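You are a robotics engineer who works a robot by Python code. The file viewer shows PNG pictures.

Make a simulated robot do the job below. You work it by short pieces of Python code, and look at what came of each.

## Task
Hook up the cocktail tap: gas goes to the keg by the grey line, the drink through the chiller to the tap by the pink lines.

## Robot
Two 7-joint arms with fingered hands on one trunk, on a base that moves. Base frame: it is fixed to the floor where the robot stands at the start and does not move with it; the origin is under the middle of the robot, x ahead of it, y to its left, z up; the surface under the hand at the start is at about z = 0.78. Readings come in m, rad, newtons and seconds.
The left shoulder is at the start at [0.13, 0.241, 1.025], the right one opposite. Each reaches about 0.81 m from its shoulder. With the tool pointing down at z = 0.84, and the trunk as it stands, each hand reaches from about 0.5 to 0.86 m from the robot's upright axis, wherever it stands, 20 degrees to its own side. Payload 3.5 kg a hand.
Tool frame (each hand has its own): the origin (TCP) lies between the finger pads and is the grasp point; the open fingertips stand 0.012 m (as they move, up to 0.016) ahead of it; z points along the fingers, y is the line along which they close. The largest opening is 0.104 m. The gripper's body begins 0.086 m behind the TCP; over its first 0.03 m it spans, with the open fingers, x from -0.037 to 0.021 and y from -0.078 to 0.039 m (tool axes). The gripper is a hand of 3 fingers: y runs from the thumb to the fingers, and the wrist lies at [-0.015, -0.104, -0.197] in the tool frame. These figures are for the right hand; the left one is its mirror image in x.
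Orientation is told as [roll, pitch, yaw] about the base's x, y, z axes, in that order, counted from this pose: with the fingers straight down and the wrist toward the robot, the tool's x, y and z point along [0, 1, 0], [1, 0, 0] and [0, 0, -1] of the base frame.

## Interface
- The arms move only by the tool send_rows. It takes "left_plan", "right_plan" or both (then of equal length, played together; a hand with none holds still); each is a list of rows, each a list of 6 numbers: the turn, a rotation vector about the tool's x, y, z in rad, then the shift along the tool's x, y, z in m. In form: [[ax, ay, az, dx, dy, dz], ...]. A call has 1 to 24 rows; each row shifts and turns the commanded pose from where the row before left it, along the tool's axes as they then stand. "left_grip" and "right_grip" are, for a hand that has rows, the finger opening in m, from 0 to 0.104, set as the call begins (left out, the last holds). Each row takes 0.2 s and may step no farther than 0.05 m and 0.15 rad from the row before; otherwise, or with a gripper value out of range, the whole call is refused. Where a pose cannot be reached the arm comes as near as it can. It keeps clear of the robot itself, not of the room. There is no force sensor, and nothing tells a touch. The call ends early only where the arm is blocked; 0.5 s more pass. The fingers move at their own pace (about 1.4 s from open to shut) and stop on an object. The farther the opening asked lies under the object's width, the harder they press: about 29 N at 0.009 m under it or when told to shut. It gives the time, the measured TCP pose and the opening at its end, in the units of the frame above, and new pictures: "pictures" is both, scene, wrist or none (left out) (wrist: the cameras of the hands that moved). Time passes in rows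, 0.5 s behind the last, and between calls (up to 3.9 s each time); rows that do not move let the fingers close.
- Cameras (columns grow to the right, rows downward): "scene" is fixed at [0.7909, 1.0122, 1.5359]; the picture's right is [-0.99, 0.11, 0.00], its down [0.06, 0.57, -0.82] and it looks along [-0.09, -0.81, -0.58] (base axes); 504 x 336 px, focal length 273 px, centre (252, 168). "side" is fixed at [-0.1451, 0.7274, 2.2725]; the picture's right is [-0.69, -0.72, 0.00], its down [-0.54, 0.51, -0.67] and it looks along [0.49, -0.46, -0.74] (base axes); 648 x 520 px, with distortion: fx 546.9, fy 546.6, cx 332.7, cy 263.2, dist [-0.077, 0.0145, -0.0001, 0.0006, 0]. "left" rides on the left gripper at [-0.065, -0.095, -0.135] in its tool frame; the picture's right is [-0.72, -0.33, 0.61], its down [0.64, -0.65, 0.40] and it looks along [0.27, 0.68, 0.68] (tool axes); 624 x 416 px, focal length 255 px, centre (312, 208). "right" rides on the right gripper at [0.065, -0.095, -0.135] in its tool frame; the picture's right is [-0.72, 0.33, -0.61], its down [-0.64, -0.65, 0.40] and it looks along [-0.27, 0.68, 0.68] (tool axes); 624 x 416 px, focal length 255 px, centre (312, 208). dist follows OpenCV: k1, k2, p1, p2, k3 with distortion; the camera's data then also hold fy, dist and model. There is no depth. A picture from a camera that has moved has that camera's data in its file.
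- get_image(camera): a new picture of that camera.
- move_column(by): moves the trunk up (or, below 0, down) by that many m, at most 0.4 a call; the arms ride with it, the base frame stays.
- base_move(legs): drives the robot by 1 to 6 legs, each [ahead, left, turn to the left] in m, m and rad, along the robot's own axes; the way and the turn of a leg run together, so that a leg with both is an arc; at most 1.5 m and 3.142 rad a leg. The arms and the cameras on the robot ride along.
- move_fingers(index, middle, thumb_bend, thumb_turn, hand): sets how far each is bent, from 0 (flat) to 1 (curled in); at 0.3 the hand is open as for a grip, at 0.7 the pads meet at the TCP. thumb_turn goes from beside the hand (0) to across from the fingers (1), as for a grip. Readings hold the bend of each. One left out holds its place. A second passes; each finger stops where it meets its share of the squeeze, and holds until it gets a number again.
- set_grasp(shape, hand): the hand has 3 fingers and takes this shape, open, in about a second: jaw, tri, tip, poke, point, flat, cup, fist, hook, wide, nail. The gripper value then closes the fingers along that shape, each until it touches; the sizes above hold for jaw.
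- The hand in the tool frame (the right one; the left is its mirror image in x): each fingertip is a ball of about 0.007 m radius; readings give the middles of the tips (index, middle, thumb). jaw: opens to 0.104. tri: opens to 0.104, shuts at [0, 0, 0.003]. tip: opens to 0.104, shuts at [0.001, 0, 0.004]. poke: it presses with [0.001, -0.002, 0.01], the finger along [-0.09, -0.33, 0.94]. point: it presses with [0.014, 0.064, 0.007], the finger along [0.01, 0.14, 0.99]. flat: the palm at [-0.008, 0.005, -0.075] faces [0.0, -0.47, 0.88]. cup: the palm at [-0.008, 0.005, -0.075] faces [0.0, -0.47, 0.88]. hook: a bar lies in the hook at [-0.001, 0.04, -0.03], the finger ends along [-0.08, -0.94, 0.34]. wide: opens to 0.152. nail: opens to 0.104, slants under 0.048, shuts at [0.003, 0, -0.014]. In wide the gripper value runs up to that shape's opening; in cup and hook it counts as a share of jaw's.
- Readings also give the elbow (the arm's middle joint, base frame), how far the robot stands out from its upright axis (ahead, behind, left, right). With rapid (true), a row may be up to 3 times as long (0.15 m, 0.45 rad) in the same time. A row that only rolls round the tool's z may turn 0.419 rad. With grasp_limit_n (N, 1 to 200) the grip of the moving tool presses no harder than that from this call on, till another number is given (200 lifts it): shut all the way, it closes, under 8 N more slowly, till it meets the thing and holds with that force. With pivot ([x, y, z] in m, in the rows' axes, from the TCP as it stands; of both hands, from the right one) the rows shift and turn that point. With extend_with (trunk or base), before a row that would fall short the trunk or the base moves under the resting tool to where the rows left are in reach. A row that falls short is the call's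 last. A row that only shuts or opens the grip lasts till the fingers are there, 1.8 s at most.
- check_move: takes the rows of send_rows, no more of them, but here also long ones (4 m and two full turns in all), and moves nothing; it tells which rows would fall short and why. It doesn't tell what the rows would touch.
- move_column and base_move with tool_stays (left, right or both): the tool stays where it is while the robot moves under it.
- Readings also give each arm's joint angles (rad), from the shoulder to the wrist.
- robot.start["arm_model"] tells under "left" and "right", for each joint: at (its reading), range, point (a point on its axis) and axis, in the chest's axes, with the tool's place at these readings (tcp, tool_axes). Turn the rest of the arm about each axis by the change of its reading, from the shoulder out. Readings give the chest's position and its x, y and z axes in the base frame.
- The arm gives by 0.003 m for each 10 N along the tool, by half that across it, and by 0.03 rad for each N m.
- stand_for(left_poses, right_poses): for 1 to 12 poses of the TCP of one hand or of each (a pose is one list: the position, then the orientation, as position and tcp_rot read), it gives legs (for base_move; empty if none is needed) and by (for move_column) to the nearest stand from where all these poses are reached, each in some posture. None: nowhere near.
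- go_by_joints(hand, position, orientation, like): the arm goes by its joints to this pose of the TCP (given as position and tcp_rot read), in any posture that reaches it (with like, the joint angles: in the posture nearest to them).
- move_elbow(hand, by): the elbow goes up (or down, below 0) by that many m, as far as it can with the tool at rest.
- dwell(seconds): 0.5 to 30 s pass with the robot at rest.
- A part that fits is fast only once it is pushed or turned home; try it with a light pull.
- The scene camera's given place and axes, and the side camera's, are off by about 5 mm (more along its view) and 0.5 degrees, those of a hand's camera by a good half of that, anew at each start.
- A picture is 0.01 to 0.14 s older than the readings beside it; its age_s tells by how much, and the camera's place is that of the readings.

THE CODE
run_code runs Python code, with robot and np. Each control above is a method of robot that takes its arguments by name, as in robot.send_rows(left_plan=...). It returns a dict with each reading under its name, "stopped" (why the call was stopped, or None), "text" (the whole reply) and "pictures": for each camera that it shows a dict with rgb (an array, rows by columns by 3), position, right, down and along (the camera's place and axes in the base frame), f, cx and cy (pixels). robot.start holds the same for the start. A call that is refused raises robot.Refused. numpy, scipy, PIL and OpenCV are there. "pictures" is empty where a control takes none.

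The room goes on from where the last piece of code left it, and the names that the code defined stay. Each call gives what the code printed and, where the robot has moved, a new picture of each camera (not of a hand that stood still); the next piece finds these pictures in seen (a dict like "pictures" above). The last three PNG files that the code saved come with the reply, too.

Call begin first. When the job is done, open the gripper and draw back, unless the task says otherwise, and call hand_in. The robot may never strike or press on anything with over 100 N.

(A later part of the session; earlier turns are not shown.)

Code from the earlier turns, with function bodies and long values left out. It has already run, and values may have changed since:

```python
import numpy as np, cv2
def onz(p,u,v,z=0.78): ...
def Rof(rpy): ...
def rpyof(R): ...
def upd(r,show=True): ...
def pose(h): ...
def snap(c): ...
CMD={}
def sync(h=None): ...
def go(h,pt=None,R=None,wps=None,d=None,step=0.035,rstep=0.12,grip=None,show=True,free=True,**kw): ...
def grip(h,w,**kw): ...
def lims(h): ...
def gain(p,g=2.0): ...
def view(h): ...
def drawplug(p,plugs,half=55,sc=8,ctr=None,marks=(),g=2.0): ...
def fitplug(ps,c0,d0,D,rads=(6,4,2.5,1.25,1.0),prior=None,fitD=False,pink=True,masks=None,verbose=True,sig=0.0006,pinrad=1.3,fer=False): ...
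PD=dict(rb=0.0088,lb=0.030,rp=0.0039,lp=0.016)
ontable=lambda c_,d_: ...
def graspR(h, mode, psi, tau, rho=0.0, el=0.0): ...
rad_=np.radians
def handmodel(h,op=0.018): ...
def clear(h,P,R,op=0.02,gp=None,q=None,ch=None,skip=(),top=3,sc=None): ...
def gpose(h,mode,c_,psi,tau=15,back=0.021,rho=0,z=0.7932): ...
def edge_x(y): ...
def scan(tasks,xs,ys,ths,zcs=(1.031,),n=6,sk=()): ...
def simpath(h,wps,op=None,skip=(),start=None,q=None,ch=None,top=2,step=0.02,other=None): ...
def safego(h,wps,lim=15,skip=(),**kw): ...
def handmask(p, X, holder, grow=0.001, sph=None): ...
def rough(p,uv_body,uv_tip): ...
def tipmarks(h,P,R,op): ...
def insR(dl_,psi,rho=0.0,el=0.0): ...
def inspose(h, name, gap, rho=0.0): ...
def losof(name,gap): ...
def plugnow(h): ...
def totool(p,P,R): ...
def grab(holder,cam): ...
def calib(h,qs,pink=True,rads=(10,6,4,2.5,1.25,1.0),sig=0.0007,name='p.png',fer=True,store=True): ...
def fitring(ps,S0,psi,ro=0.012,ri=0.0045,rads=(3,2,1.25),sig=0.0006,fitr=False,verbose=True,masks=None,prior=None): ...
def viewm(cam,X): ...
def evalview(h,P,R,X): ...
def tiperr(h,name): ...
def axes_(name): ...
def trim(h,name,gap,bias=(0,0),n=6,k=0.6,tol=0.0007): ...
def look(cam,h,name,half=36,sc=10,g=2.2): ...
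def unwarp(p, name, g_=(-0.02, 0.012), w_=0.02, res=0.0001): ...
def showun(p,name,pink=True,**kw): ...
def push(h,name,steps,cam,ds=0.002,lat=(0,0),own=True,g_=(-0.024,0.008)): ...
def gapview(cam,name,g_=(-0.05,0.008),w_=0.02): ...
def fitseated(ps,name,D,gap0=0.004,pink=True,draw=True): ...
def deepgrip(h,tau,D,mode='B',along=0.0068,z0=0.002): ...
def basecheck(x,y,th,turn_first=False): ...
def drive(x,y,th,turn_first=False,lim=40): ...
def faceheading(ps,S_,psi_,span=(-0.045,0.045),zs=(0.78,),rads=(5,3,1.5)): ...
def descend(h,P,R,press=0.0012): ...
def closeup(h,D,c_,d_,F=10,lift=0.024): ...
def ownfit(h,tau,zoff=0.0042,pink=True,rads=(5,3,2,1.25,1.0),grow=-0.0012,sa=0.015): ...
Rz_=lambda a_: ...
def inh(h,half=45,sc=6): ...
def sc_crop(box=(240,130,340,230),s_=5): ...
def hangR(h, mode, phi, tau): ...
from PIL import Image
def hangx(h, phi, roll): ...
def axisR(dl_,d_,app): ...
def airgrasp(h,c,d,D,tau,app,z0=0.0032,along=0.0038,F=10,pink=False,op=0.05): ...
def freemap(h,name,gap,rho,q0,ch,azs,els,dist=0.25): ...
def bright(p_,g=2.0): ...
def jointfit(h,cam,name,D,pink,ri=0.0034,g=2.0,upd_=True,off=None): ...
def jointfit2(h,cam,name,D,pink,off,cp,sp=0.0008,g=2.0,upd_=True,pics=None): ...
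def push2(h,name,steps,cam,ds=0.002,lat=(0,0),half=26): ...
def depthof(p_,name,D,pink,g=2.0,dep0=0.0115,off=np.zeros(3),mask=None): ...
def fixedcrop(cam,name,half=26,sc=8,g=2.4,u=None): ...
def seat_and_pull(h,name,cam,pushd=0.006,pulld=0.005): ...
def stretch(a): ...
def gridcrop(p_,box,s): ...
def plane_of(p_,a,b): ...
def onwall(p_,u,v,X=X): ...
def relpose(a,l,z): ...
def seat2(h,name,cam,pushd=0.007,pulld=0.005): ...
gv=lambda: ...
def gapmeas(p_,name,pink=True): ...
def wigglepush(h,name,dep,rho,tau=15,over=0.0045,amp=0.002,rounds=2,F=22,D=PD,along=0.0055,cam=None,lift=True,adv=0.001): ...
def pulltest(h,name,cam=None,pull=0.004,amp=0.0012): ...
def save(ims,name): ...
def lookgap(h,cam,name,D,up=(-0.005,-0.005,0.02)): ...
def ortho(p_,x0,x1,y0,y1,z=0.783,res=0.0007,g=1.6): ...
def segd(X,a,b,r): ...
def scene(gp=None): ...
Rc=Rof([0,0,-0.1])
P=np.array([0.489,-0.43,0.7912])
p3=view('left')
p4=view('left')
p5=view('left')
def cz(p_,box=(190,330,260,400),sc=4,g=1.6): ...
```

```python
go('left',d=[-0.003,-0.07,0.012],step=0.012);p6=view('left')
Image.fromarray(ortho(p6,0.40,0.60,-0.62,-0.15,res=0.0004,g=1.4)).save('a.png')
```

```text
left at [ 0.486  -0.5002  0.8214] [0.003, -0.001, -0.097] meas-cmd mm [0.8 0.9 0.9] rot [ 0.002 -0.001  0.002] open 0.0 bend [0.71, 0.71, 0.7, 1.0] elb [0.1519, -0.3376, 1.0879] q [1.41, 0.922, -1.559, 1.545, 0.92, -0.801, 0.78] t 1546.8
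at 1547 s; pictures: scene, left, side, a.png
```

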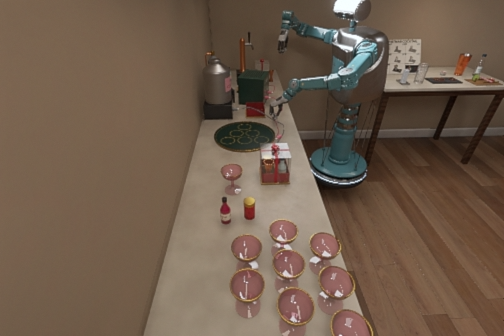

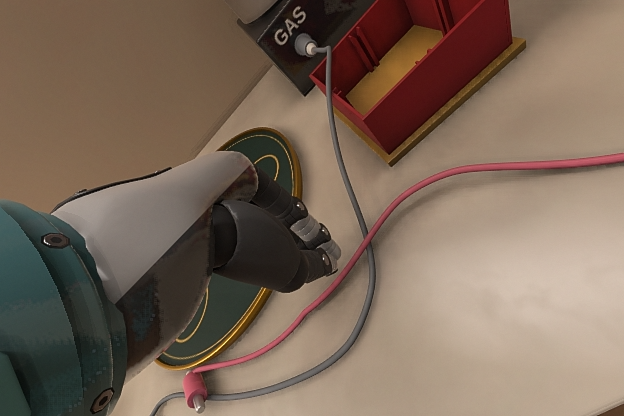

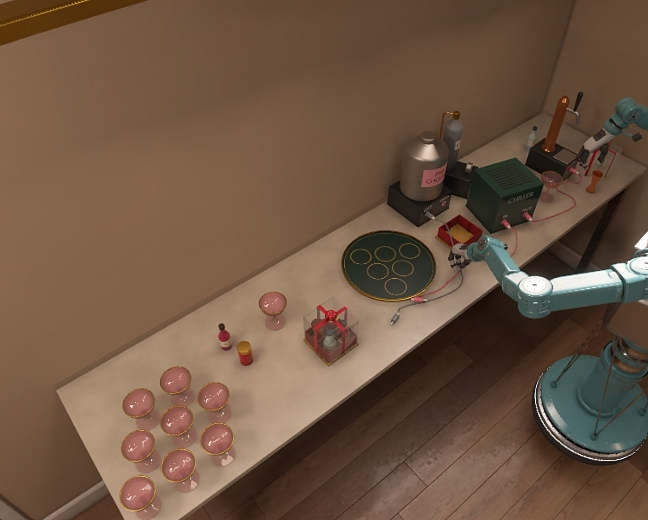

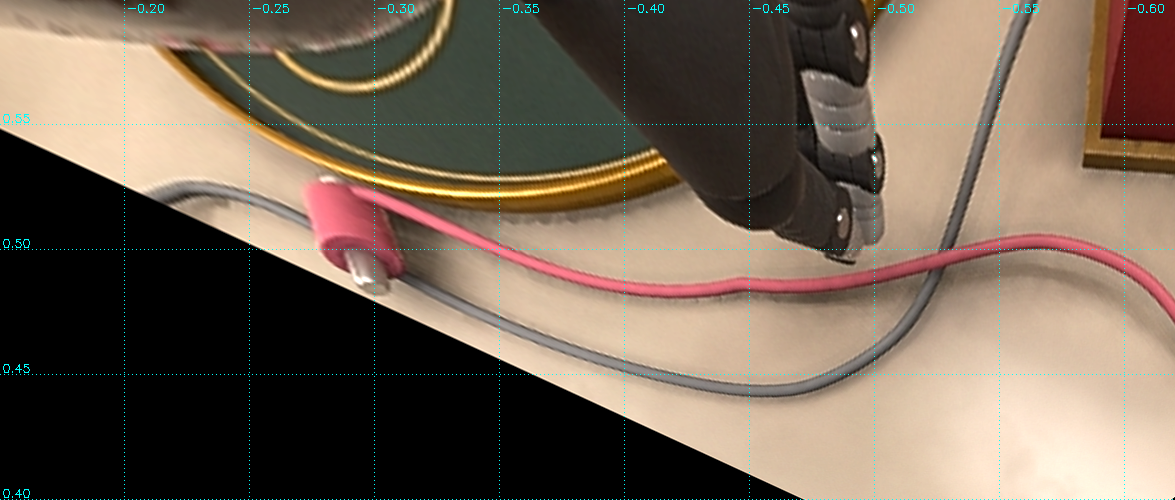

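```python
go('left',np.array([0.455,-0.545,0.85]),Rof([0,0,0.1]),grip=0.022);p7=view('left');p8=view('right')
def pinkpts(p_,box):
    im=p_['rgb'].astype(float);m=(im[...,0]>1.45*im[...,1])&(im[...,2]>0.95*im[...,1])&(im[...,0]>110)&(im[...,1]>45)
    v,u=np.nonzero(m);X=np.array([onz(p_,a,b,0.785) for a,b in zip(u,v)]);k=(X[:,0]>box[0])&(X[:,0]<box[1])&(X[:,1]>box[2])&(X[:,1]<box[3]);return u[k],v[k]
box=(0.42,0.53,-0.64,-0.42)
U=[pinkpts(p_,box) for p_ in(p6,p7,p8)]
for z in(0.783,0.788,0.793,0.798):
    Xs=[np.array([onz(p_,a,b,z) for a,b in zip(*uv)]) for p_,uv in zip((p6,p7,p8),U)]
    print('z',z,[[round(float(X[np.abs(X[:,1]-y)<0.003,0].mean()),4) if (np.abs(X[:,1]-y)<0.003).any() else None for X in Xs] for y in(-0.48,-0.52,-0.55,-0.57,-0.60)])
print([np.round(p_['position'],3) for p_ in(p6,p7,p8)])
```

```text
left at [ 0.4554 -0.5436  0.85  ] [-0.006, -0.004, 0.1] meas-cmd mm [0.4 1.4 0. ] rot [-0.006 -0.005 -0.   ] open 0.0206 bend [0.61, 0.62, 0.62, 1.0] elb [0.1572, -0.3414, 1.0976] q [1.44, 0.904, -1.546, 1.792, 0.737, -1.1, 1.201] t 1550.1
z 0.783 [[0.4871, None, 0.4866], [0.4953, 0.4962, 0.4974], [0.5024, 0.5026, 0.5012], [0.5038, 0.5029, 0.4995], [0.4941, 0.4914, 0.4824]]
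z 0.788 [[0.4839, None, None], [0.4919, 0.4922, 0.4915], [0.4991, 0.4991, 0.499], [0.5003, 0.4998, 0.4971], [0.4902, 0.4886, 0.4844]]
z 0.793 [[0.4808, None, None], [0.4884, 0.4885, None], [0.4957, 0.4956, None], [0.4968, 0.4966, 0.4947], [0.4863, 0.4859, None]]
z 0.798 [[0.4778, None, None], [0.485, 0.4844, None], [0.4923, 0.4921, None], [0.4934, 0.4934, 0.4926], [0.4824, 0.483, 0.485]]
[array([ 0.384, -0.556,  0.96 ]), array([ 0.365, -0.617,  0.988]), array([ 0.253, -1.042,  1.23 ])]
at 1550 s; pictures: scene, left, side
```

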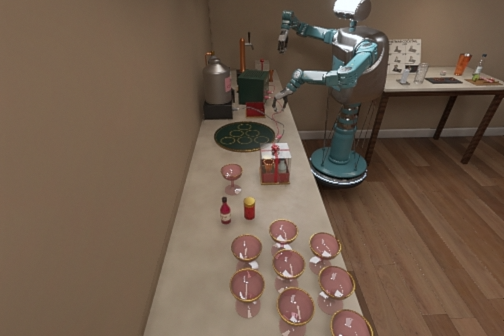

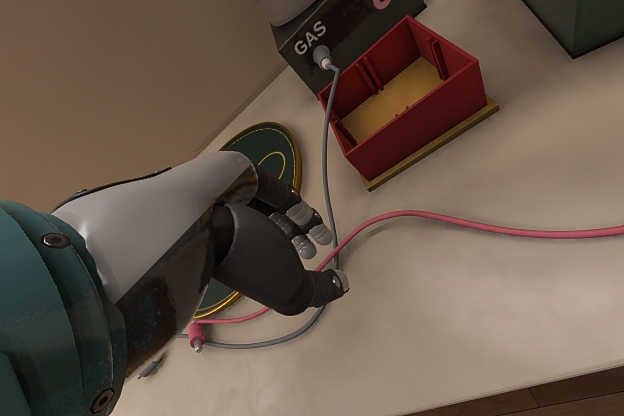

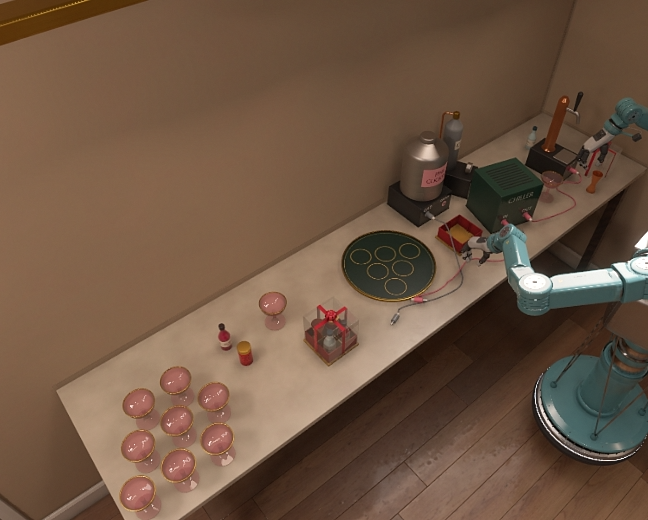

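```python
Rc=Rof([0,-0.12,0.0]);P=np.array([0.4955,-0.561,0.7935])
print(clear('left',P,Rc,0.02,top=3))
go('left',P+[0,0,0.04],Rc,show=False)
go('left',P+[0,0,0.012],Rc,step=0.01,show=False);go('left',P,Rc,step=0.005,show=True)
p3=view('left')
grip('left',0.0,grasp_limit_n=8);upd(robot.dwell(seconds=0.5),False);p4=view('left')
go('left',d=[-0.01,0,0.03],step=0.01);p5=view('left')
save([cz(p_) for p_ in(p3,p4,p5)],'a.png')
```

```text
[(1.0, 'table', 'thumb'), (10.5, 'redbox', 'index'), (76.9, 'tray', 'middle')]
left at [ 0.4966 -0.5613  0.7945] [0.001, -0.117, -0.003] meas-cmd mm [ 1.1 -0.3  1. ] rot [ 0.001  0.003 -0.003] open 0.0212 bend [0.61, 0.61, 0.61, 1.0] elb [0.1721, -0.3683, 1.065] q [1.333, 0.787, -1.578, 1.581, 0.536, -0.862, 1.204] t 1553.0
left at [ 0.4964 -0.5615  0.7945] [-0.003, -0.115, -0.005] meas-cmd mm [ 0.6 -0.4  0.7] rot [-0.003  0.004 -0.004] open 0.0 bend [0.69, 0.71, 0.7, 1.0] elb [0.1721, -0.3683, 1.065] q [1.333, 0.787, -1.578, 1.581, 0.538, -0.862, 1.204] t 1554.4
  tips [[-0.006, 0.0048, 0.0045], [0.0107, 0.0028, 0.0046], [-0.0003, -0.0097, 0.0037]]
left at [ 0.4856 -0.5607  0.8231] [-0.001, -0.12, 0.0] meas-cmd mm [-0.2  0.4 -0.7] rot [-0.001 -0.001  0.001] open 0.0 bend [0.7, 0.71, 0.7, 1.0] elb [0.1649, -0.3536, 1.0796] q [1.367, 0.838, -1.553, 1.689, 0.562, -0.935, 1.201] t 1556.1
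at 1556 s; pictures: scene, left, side, a.png
```

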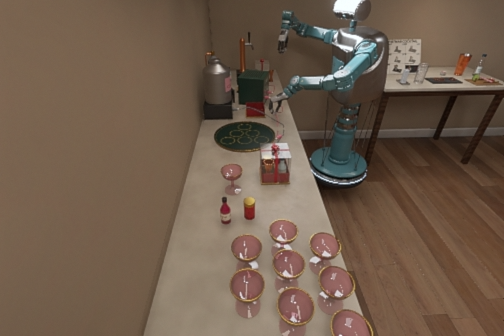

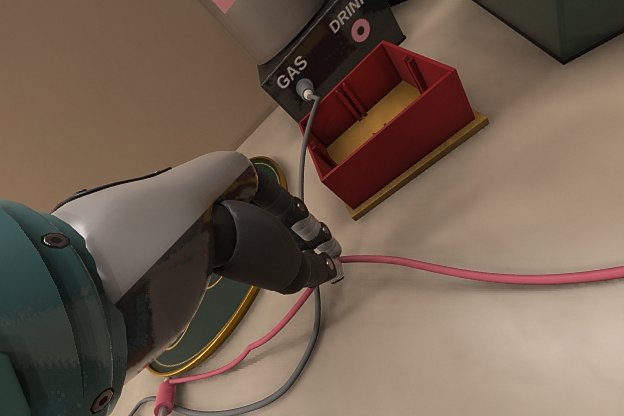

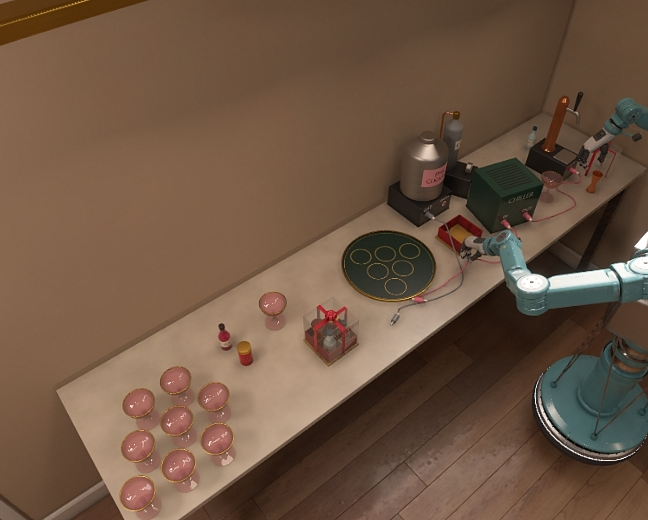

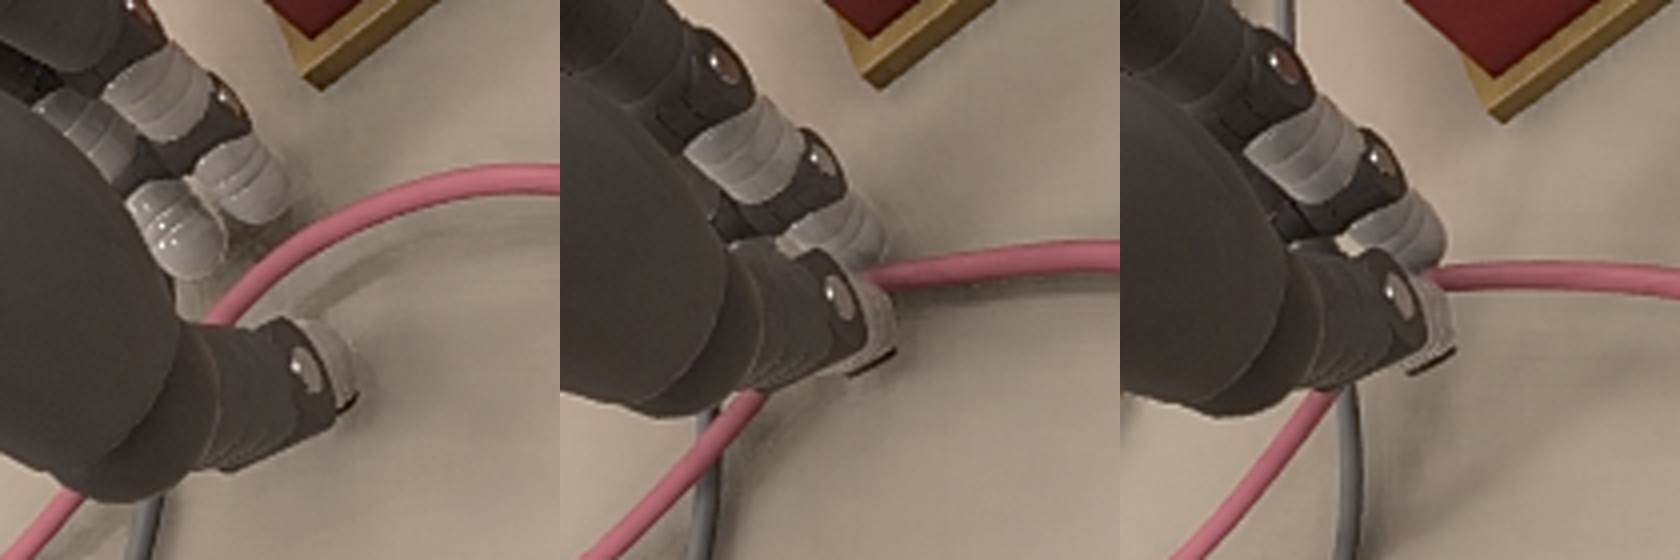

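```python
go('left',d=[-0.015,-0.06,0.025],step=0.015);p6=view('left');p8=view('right');ps=view('side') if False else snap('side')
Image.fromarray(np.hstack([cv2.resize(ps['rgb'][230:340,380:530],None,fx=6,fy=6,interpolation=cv2.INTER_CUBIC)])).save('a.png')
```

```text
left at [ 0.4715 -0.6223  0.8463] [-0.001, -0.12, 0.0] meas-cmd mm [ 0.7 -1.3 -2.3] rot [-0.001 -0.001  0.001] open 0.0 bend [0.7, 0.71, 0.7, 1.0] elb [0.1871, -0.379, 1.0793] q [1.4, 0.735, -1.545, 1.785, 0.539, -1.121, 1.295] t 1557.7
at 1558 s; pictures: scene, left, side, a.png
```

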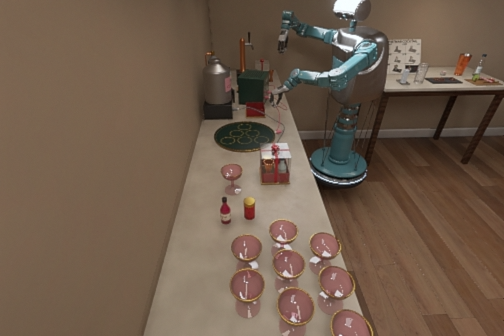

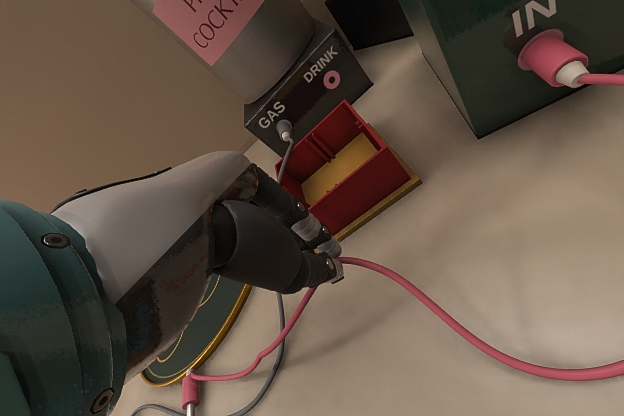

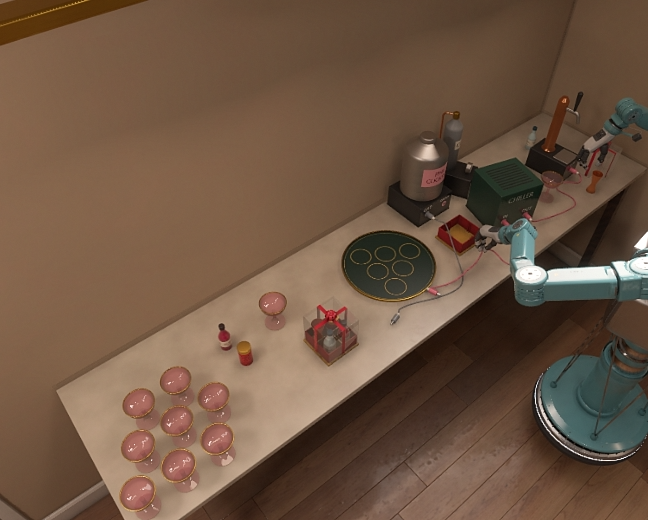

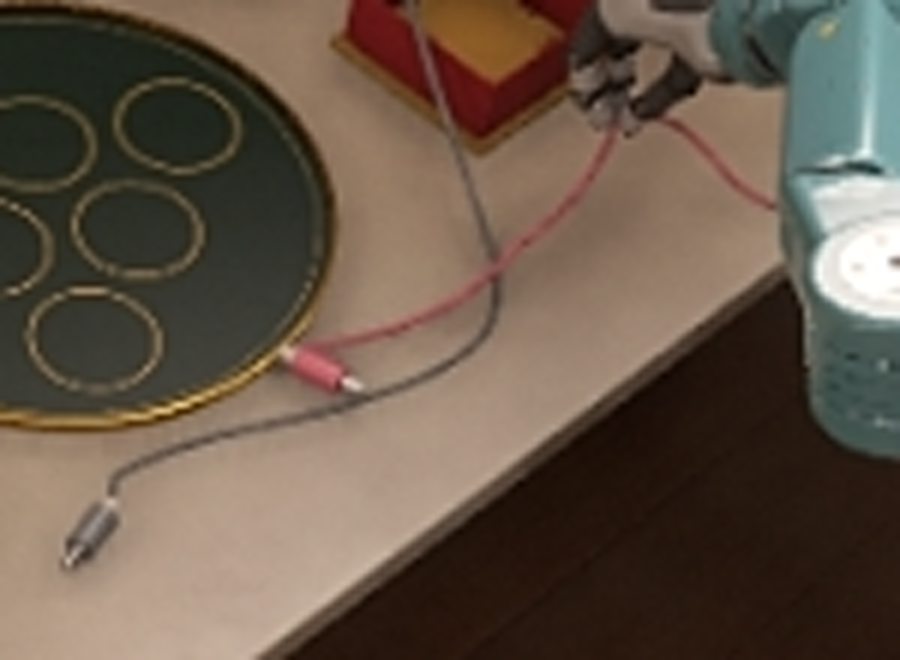

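```python
p,R=CMD['left']
simpath('left',[(p+[-0.005,-0.07,0.0],R)])
go('left',d=[-0.005,-0.07,0.0],step=0.015);ps=snap('side')
Image.fromarray(np.hstack([cv2.resize(ps['rgb'][230:340,380:530],None,fx=6,fy=6,interpolation=cv2.INTER_CUBIC)])).save('a.png')
```

```text
seg 0 ikerr 0.0000 margin 0.73 q [ 1.4   0.55 -1.54  1.74  0.51 -1.25  1.37] [(42.0, 'redbox', 'middle'), (56.6, 'table', 'thumb')] other 235
left at [ 0.4672 -0.6912  0.8482] [-0.001, -0.12, 0.0] meas-cmd mm [1.2 0.2 0.3] rot [-0.001 -0.     0.   ] open 0.0 bend [0.7, 0.71, 0.7, 1.0] elb [0.2163, -0.4301, 1.0666] q [1.398, 0.545, -1.546, 1.74, 0.504, -1.246, 1.374] t 1559.1
at 1559 s; pictures: scene, left, side, a.png
```

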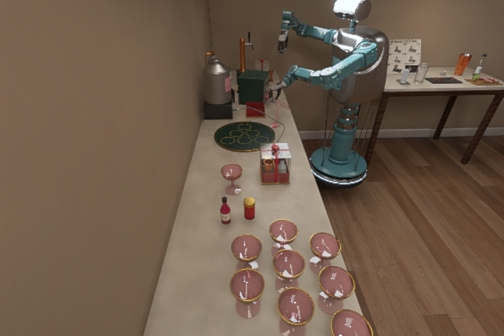

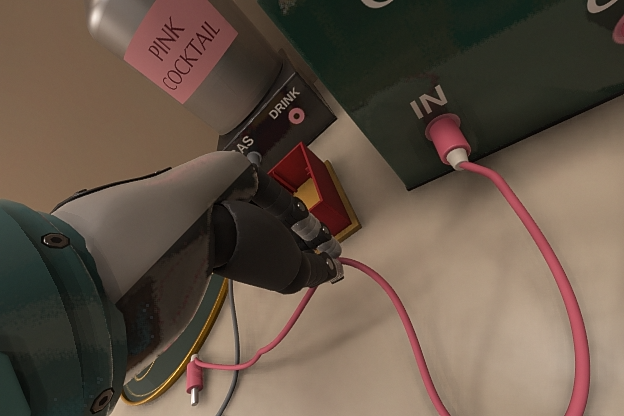

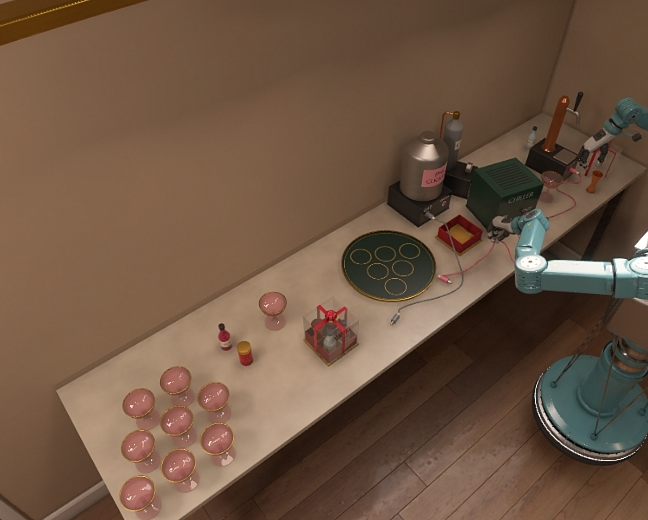

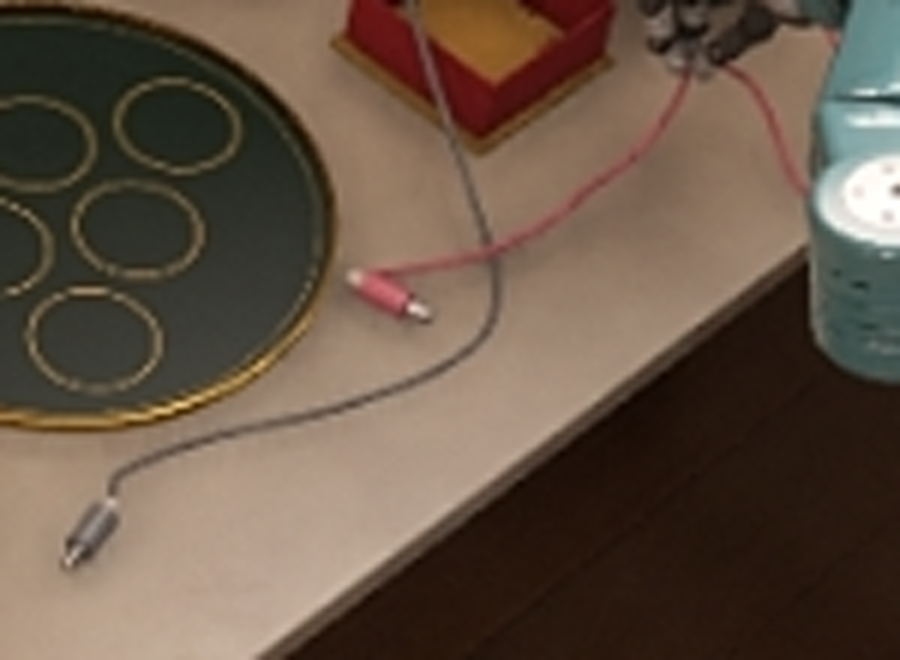

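```python
go('left',d=[0.0,0.006,-0.04],step=0.012,show=False)
grip('left',0.025)
go('left',d=[0,0,0.07],step=0.02,show=False)
go('left',np.array([0.47,-0.50,0.89]),Rof([0,0,0.2]));p6=view('left')
Image.fromarray(ortho(p6,0.40,0.60,-0.62,-0.30,z=0.789,res=0.0004,g=1.4)).save('a.png')
print(lims('left'))
Pp,Rp=gpose('left','B',(0.495,-0.43,0.789),rad_(180),tau=8,back=0.019,z=0.7925)
print(np.round(rpyof(Rp),2),clear('left',Pp,Rp,0.024))
out=scan([('left',Pp,Rp,np.array([1.3,0.9,-1.5,1.4,1.0,-0.7,2.0]))],(-0.15,-0.05,0.05),(-0.95,-0.85,-0.75,-0.6),(0.0,0.3,0.6),zcs=(1.16,),n=8)
```

```text
left at [ 0.4655 -0.6861  0.8066] [-0.001, -0.12, 0.0] meas-cmd mm [-0.6 -0.6 -0.9] rot [-0.    -0.001  0.   ] open 0.026 bend [0.6, 0.6, 0.6, 1.0] elb [0.2085, -0.4298, 1.053] q [1.333, 0.543, -1.587, 1.684, 0.429, -1.168, 1.408] t 1561.3
  tips [[-0.0059, 0.0204, 0.0039], [0.0115, 0.0203, 0.0049], [-0.0002, -0.0212, 0.0032]]
left at [ 0.4709 -0.4992  0.8911] [-0.002, -0.004, 0.197] meas-cmd mm [0.9 0.8 1.1] rot [-0.001 -0.004 -0.003] open 0.026 bend [0.6, 0.6, 0.6, 1.0] elb [0.1459, -0.3302, 1.1133] q [1.487, 0.958, -1.464, 1.742, 0.838, -1.164, 1.121] t 1564.2
[[-1.1519  2.9671]
 [-0.4014  2.5656]
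 [-2.5656  2.5656]
 [ 0.0349  2.5133]
 [-2.8623  2.8623]
 [-2.0071  2.0071]
 [-3.002   3.002 ]]
[0.14 0.   1.57] [(0.7, 'table', 'index'), (9.5, 'tray', 'index'), (93.3, 'redbox', 'camera')]
(0.47, (-0.05, -0.95, 0.0, 1.16), [[1.39, 0.8, -1.53, 0.98, 0.88, -1.54, 1.82]])
(0.41, (0.05, -0.95, 0.3, 1.16), [[1.47, 0.61, -1.68, 1.19, 0.88, -1.6, 1.93]])
(0.38, (0.05, -0.95, 0.0, 1.16), [[1.32, 1.14, -1.56, 1.56, 0.88, -1.62, 2.06]])
(0.36, (-0.05, -0.85, 0.0, 1.16), [[1.5, 0.7, -1.73, 1.17, 1.02, -1.64, 2.09]])
(0.33, (0.05, -0.85, 0.3, 1.16), [[1.56, 0.46, -1.86, 1.34, 1.05, -1.67, 2.21]])
(0.31, (-0.05, -0.75, 0.0, 1.16), [[1.57, 0.51, -1.87, 1.2, 1.17, -1.7, 2.3]])
(0.31, (0.05, -0.85, 0.6, 1.16), [[1.43, -0.09, -1.62, 0.73, 0.78, -1.63, 1.84]])
(0.3, (0.05, -0.75, 0.3, 1.16), [[1.62, 0.24, -1.97, 1.36, 1.21, -1.71, 2.42]])
at 1564 s; pictures: scene, left, side, a.png
```

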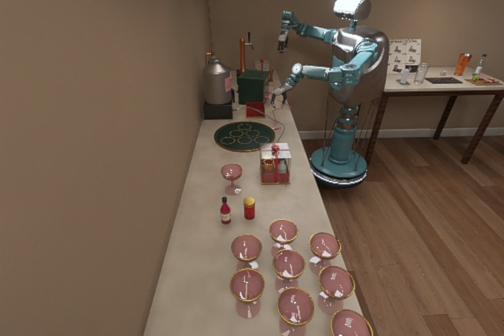

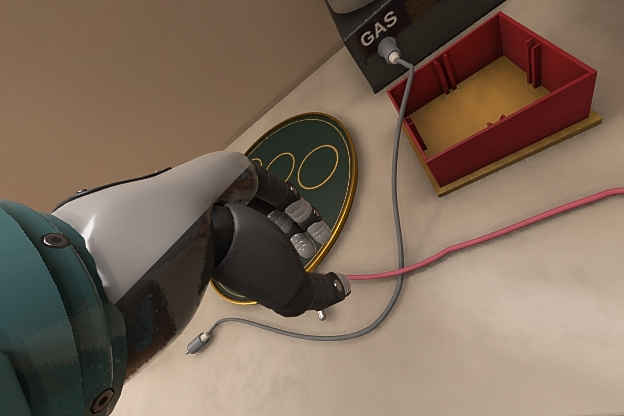

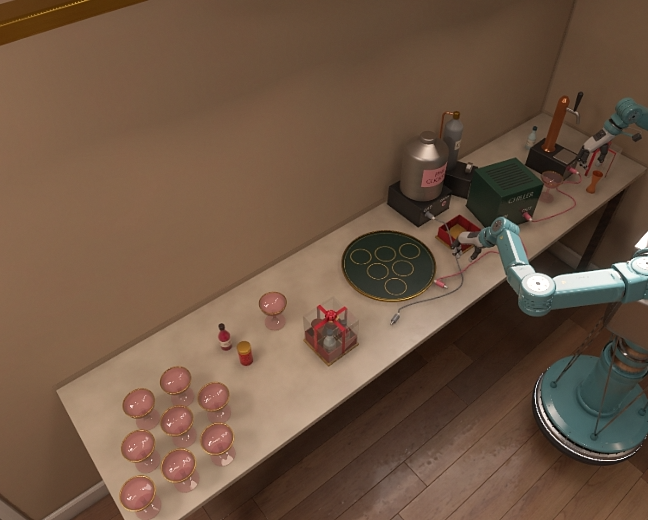

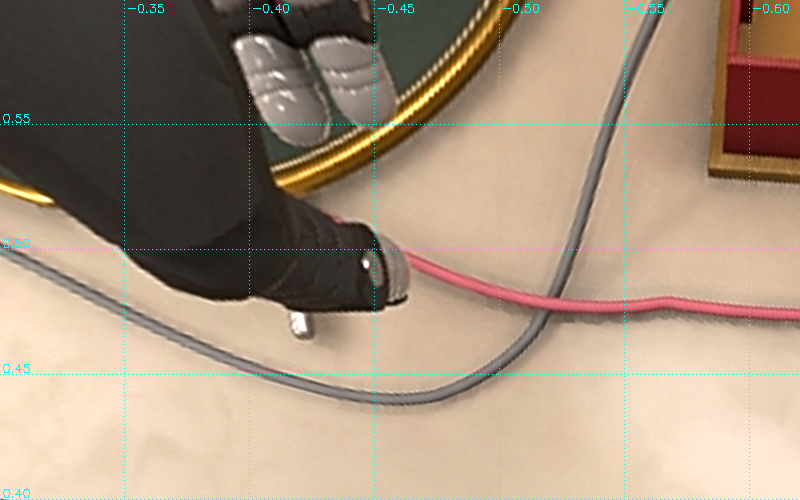

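```python
go('left',d=[-0.03,0.03,0.09],show=False)
p,R=CMD['right'];safego('right',[(np.array([0.33,-0.98,1.10]),Rof([0.04,0.17,0.35]))],lim=30,grip=0.01)
if drive(-0.04,-0.94,0.0):
    sync()
    Pp,Rp=gpose('left','B',(0.495,-0.42,0.789),rad_(180),tau=8,back=0.019,z=0.7925)
    wps=[(np.array([0.49,-0.47,0.94]),Rof([0.05,0,0.9])),(Pp+[-0.012,0.0,0.06],Rp)]
    if safego('left',wps,lim=25,grip=0.026):
        pl=view('left');Image.fromarray(cz(pl,(150,350,200,450),4)).save('a.png')
```

```text
seg 0 ikerr 0.0000 margin 0.40 q [ 1.89  0.89 -1.21  2.06  1.55 -1.6   0.84] [(147.2, 'chiller', 'middle'), (217.9, 'glass1', 'middle')] other 371
right at [ 0.3301 -0.9795  1.1006] [0.039, 0.168, 0.351] meas-cmd mm [0.1 0.5 0.6] rot [-0.    -0.002  0.001] open 0.0113 bend [0.66, 0.66, 0.66, 1.0] elb [0.1655, -1.2566, 1.1956] q [1.868, 0.881, -1.175, 2.049, 1.545, -1.627, 0.838] t 1566.6
base path [(135, 'redbox'), (151, 'chiller'), (168, 'tower')]
t 1568.3 stopped None base [-0.0409, -0.9346, -0.001] trunk [-0.256, 0.498]
  left [0.5242, -0.6042, 0.9804] [-0.001, 0.0, 0.198] open 0.026 elb [0.202, -0.4382, 1.1444] q [1.614, 1.101, -1.353, 1.874, 1.016, -1.321, 0.998]
  right [0.4126, -1.1144, 1.101] [0.036, 0.169, 0.35] open 0.0105 elb [0.2452, -1.3908, 1.1967] q [1.868, 0.88, -1.175, 2.049, 1.543, -1.627, 0.838]
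 seg 0 ikerr 0.0000 margin 0.46 q [ 1.55  1.21 -1.4   1.78  0.86 -1.55  1.46] [(123.5, 'redbox', 'index'), (139.1, 'tray', 'index'), (168.4, 'chiller', 'thumb')] other 371
 seg 1 ikerr 0.0000 margin 0.29 q [ 1.44  0.94 -1.46  1.26  0.87 -1.72  1.85] [(54.2, 'tray', 'index'), (60.7, 'table', 'index')] other 371
left at [ 0.4862 -0.4184  0.8528] [0.143, 0.0, 1.573] meas-cmd mm [-0.8  1.6  0.3] rot [-0.     0.003  0.002] open 0.026 bend [0.6, 0.6, 0.6, 1.0] elb [0.2308, -0.4688, 1.103] q [1.408, 0.939, -1.41, 1.246, 0.843, -1.728, 1.827] t 1571.1
at 1571 s; pictures: scene, right, left, side, a.png
```

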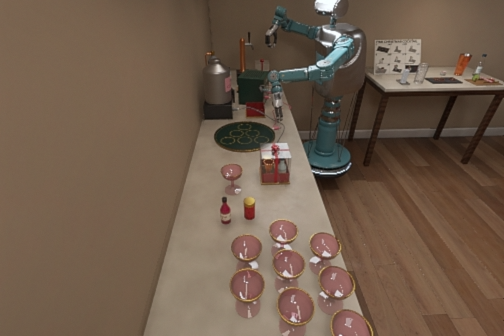

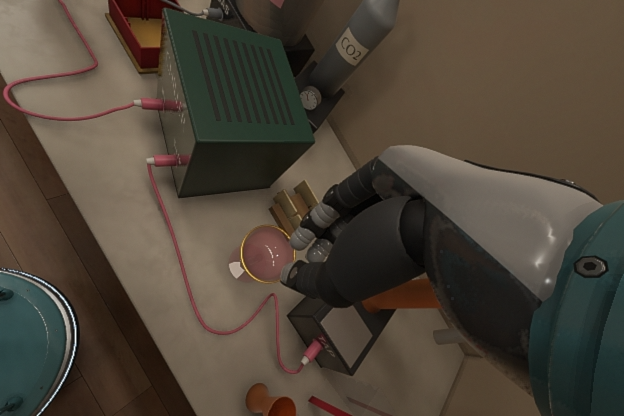

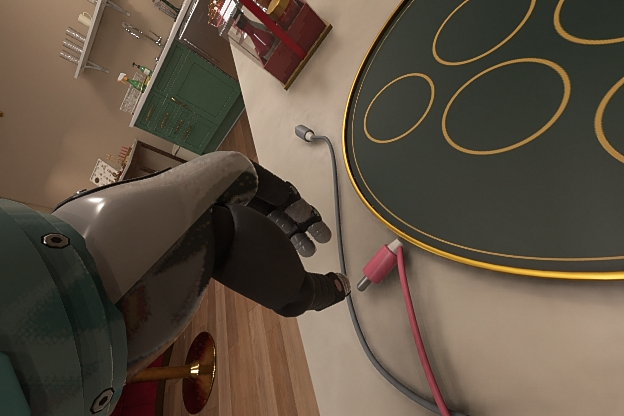

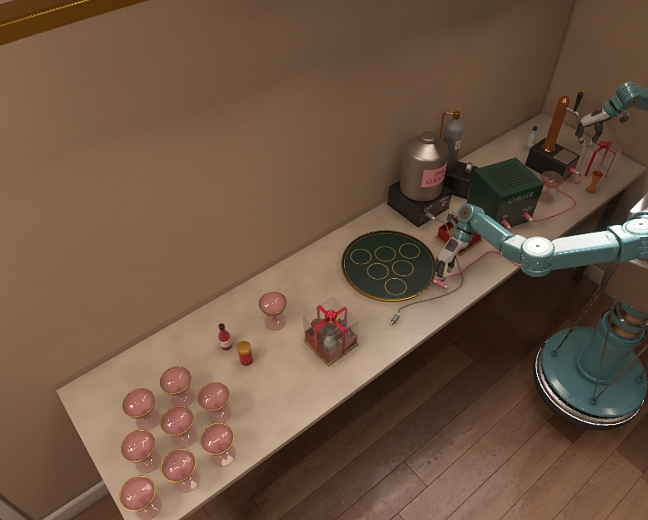

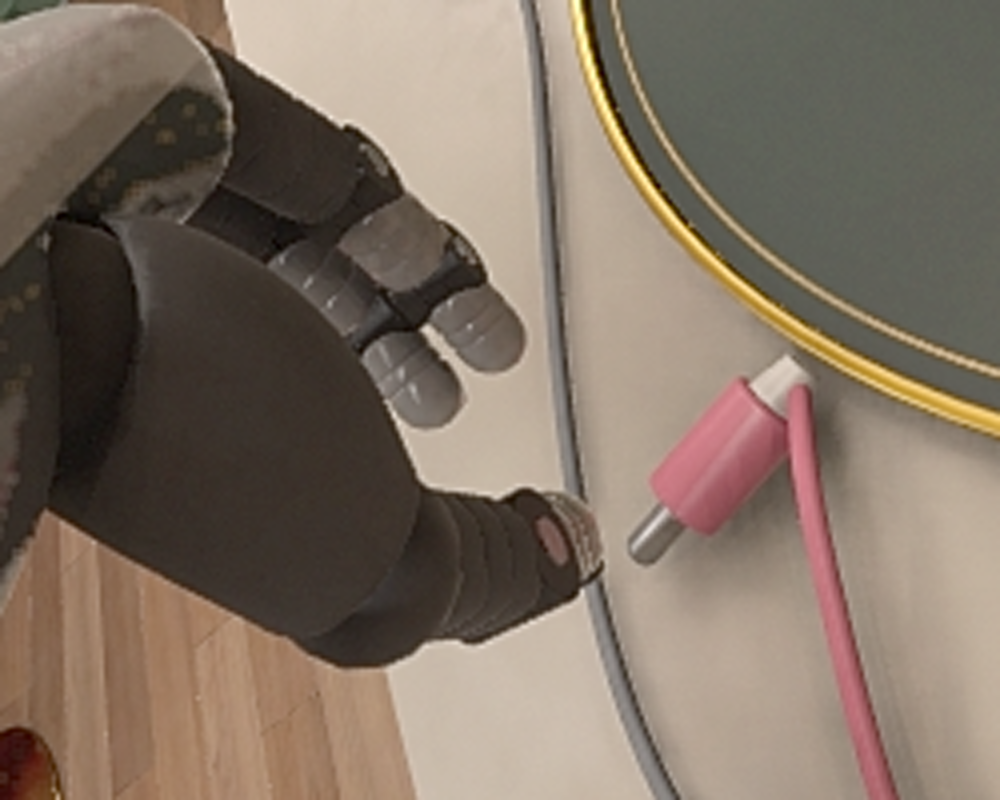

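```python
c_,d_=rough(pl,(380,264),(361,287))
c_,d_,_=fitplug([pl],c_,d_,PD,prior=ontable,fer=True,masks=[handmask(pl,c_,'left')])
psi=np.arctan2(d_[1],d_[0]);print(c_,np.degrees(psi))
Pp,Rp=gpose('left','B',c_,psi,tau=8,back=0.019,z=0.7925)
print(clear('left',Pp,Rp,0.024))
x0,x1,y0,y1,res=0.44,0.56,-0.50,-0.36,0.00015
im=ortho(pl,x0,x1,y0,y1,z=0.789,res=res,g=1.3)
for op,col in((0.024,(0,255,0)),):
    for k,v in handmodel('left',op).items():
        W=np.c_[Pp+v[:,:3]@Rp.T,v[:,3]]
        for w in W[W[:,2]-W[:,3]<0.795]: cv2.circle(im,(int((y1-w[1])/res),int((x1-w[0])/res)),int(w[3]/res),col,1)
save([im,drawplug(pl,[(c_,d_,PD)],half=40,sc=8,g=1.5)],'a.png')
```

```text
plug c [ 0.4951 -0.417   0.7885] az/el deg [-171.8   -0.7] n [(48, 23)] med px 0.13  
[ 0.4951 -0.417   0.7885] -171.76066662322273
[(0.7, 'table', 'index'), (10.4, 'tray', 'index'), (109.3, 'redbox', 'camera')]
at 1571 s; pictures: a.png
```

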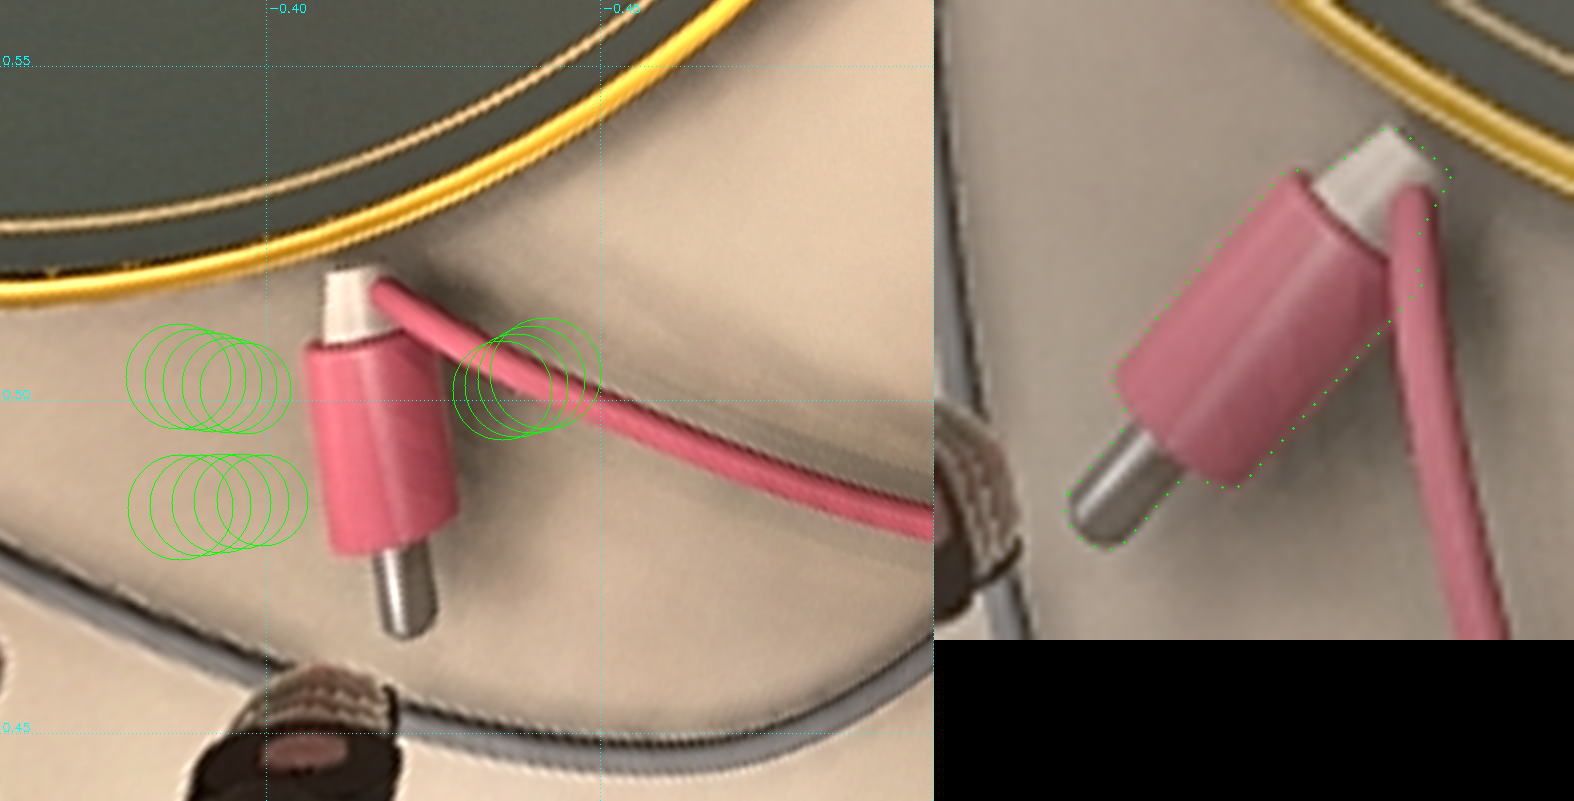

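```python
Pq,Rq=gpose('left','B',c_,psi,tau=4,back=0.0085,z=0.7935)
print(np.round(Pq,4))
go('left',Pq+[0,0,0.03],Rq,show=False,grip=0.025)
go('left',Pq+[0,0,0.012],Rq,step=0.008,show=False,free=False)
e=pose('left')[0]-Pq;go('left',d=np.r_[-0.6*e[:2],-0.006],show=False,free=False)
e=pose('left')[0]-Pq;go('left',d=np.r_[-0.6*e[:2],-0.006],step=0.003,free=False)
p3=view('left')
grip('left',0.0,grasp_limit_n=6);upd(robot.dwell(seconds=0.5),False);p4=view('left')
go('left',d=[-0.004,0,0.014],step=0.006);p5=view('left')
save([cz(p_) for p_ in(p3,p4,p5)],'a.png')
```

```text
[ 0.4887 -0.418   0.7935]
left at [ 0.4898 -0.4181  0.7922] [0.067, 0.003, 1.716] meas-cmd mm [ 1.3 -0.  -1.3] rot [-0.003 -0.003  0.001] open 0.026 bend [0.61, 0.6, 0.6, 1.0] elb [0.2372, -0.4839, 1.0739] q [1.314, 0.867, -1.431, 1.112, 0.843, -1.614, 2.011] t 1574.6
left at [ 0.49   -0.4181  0.7925] [0.067, 0.003, 1.716] meas-cmd mm [ 1.5 -0.  -1. ] rot [-0.003 -0.003  0.001] open 0.0143 bend [0.64, 0.65, 0.64, 1.0] elb [0.2372, -0.4839, 1.0739] q [1.316, 0.867, -1.431, 1.112, 0.843, -1.614, 2.011] t 1575.7
  tips [[-0.0056, 0.0147, 0.0043], [0.0102, 0.0132, 0.0046], [-0.0007, -0.0138, 0.0022]]
left at [ 0.4848 -0.4184  0.8077] [0.067, 0.004, 1.715] meas-cmd mm [ 0.3 -0.3  0.2] rot [-0.004 -0.003  0.   ] open 0.0146 bend [0.65, 0.66, 0.64, 1.0] elb [0.2346, -0.4776, 1.0803] q [1.33, 0.901, -1.421, 1.173, 0.846, -1.653, 2.016] t 1577.3
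at 1577 s; pictures: scene, left, side, a.png
```

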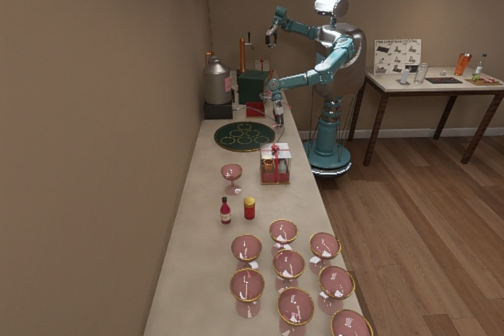

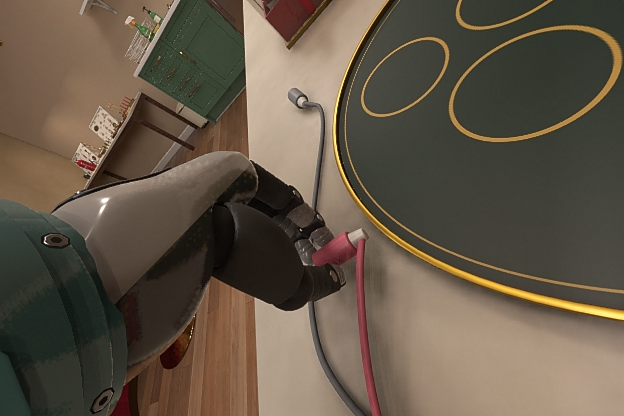

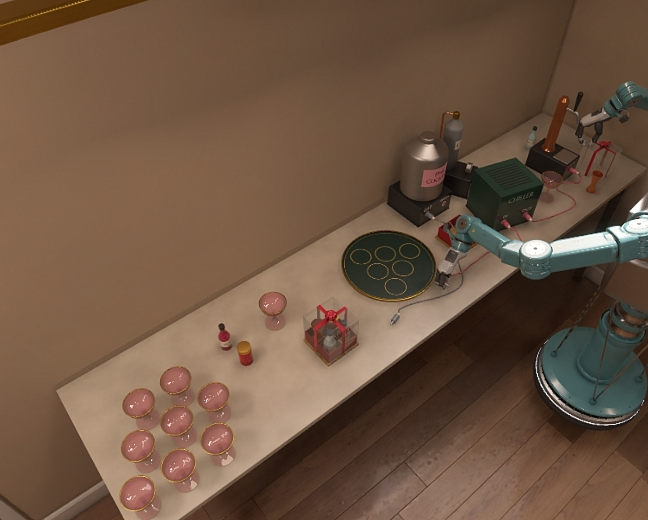

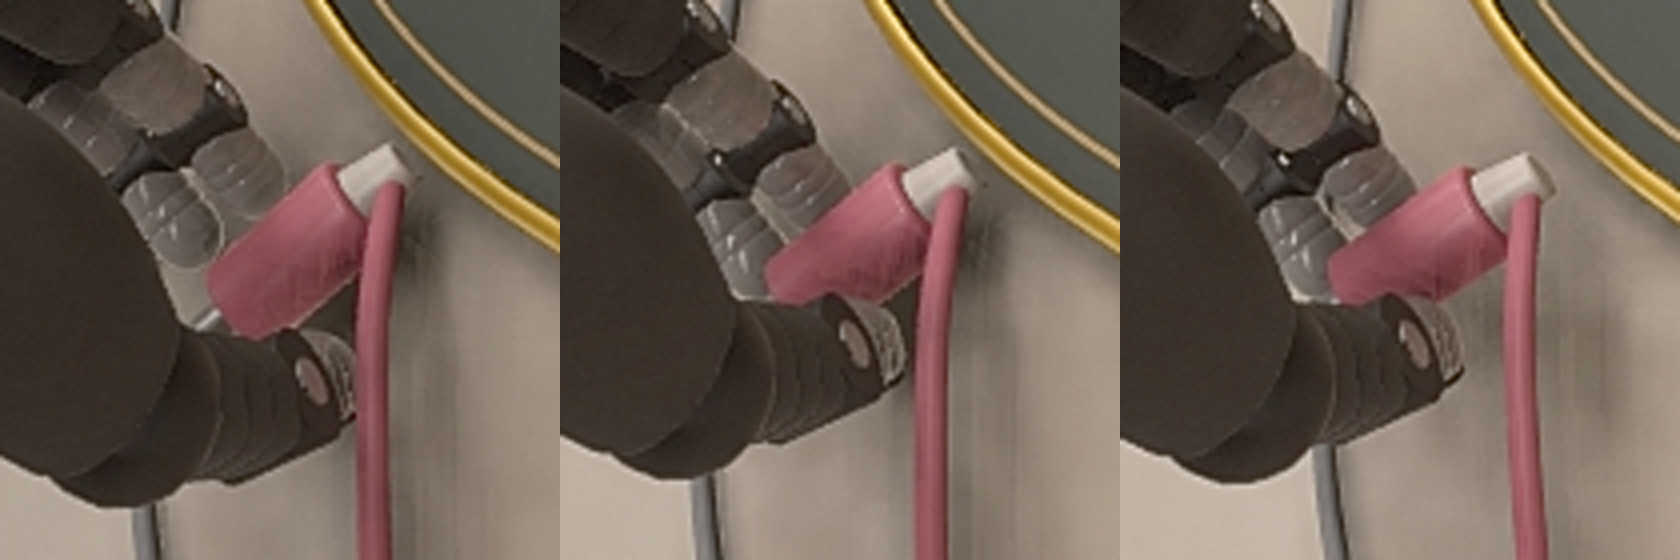

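```python
Rq2=graspR('left','B',rad_(86),rad_(4));Pq2=np.array([0.4905,-0.426,0.7935])
go('left',wps=[(Pq2+[0,0,0.012],Rq2)],step=0.01,rstep=0.13,show=False)
go('left',Pq2,Rq2,step=0.005,free=False);p3=view('left')
grip('left',0.026);upd(robot.dwell(seconds=0.5),False);p4=view('left')
go('left',d=[0,0,0.03],step=0.01,show=False);go('left',d=[0.0,-0.015,0.012],step=0.01);p5=view('left')
save([cz(p_) for p_ in(p3,p4,p5)],'a.png')
```

```text
left at [ 0.4902 -0.4262  0.7943] [0.071, -0.001, -0.069] meas-cmd mm [-0.3 -0.2  0.8] rot [ 0.001 -0.001  0.001] open 0.0133 bend [0.65, 0.66, 0.65, 1.0] elb [0.1367, -0.4095, 1.1151] q [1.346, 1.312, -1.637, 1.44, 1.314, -0.482, 0.202] t 1581.6
left at [ 0.4901 -0.426   0.7944] [0.071, -0.001, -0.069] meas-cmd mm [-0.4  0.   0.9] rot [ 0.001 -0.001  0.001] open 0.0239 bend [0.6, 0.6, 0.61, 1.0] elb [0.1339, -0.4078, 1.1145] q [1.346, 1.314, -1.637, 1.442, 1.312, -0.483, 0.202] t 1582.7
  tips [[-0.0065, 0.02, 0.0044], [0.0116, 0.02, 0.0042], [-0.0004, -0.0205, 0.0031]]
left at [ 0.4908 -0.441   0.8352] [0.071, -0.001, -0.069] meas-cmd mm [ 0.1  0.2 -0.6] rot [ 0.001 -0.001  0.001] open 0.0243 bend [0.6, 0.6, 0.61, 1.0] elb [0.1225, -0.4072, 1.1268] q [1.408, 1.363, -1.583, 1.562, 1.26, -0.613, 0.271] t 1585.7
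at 1586 s; pictures: scene, left, side, a.png
```

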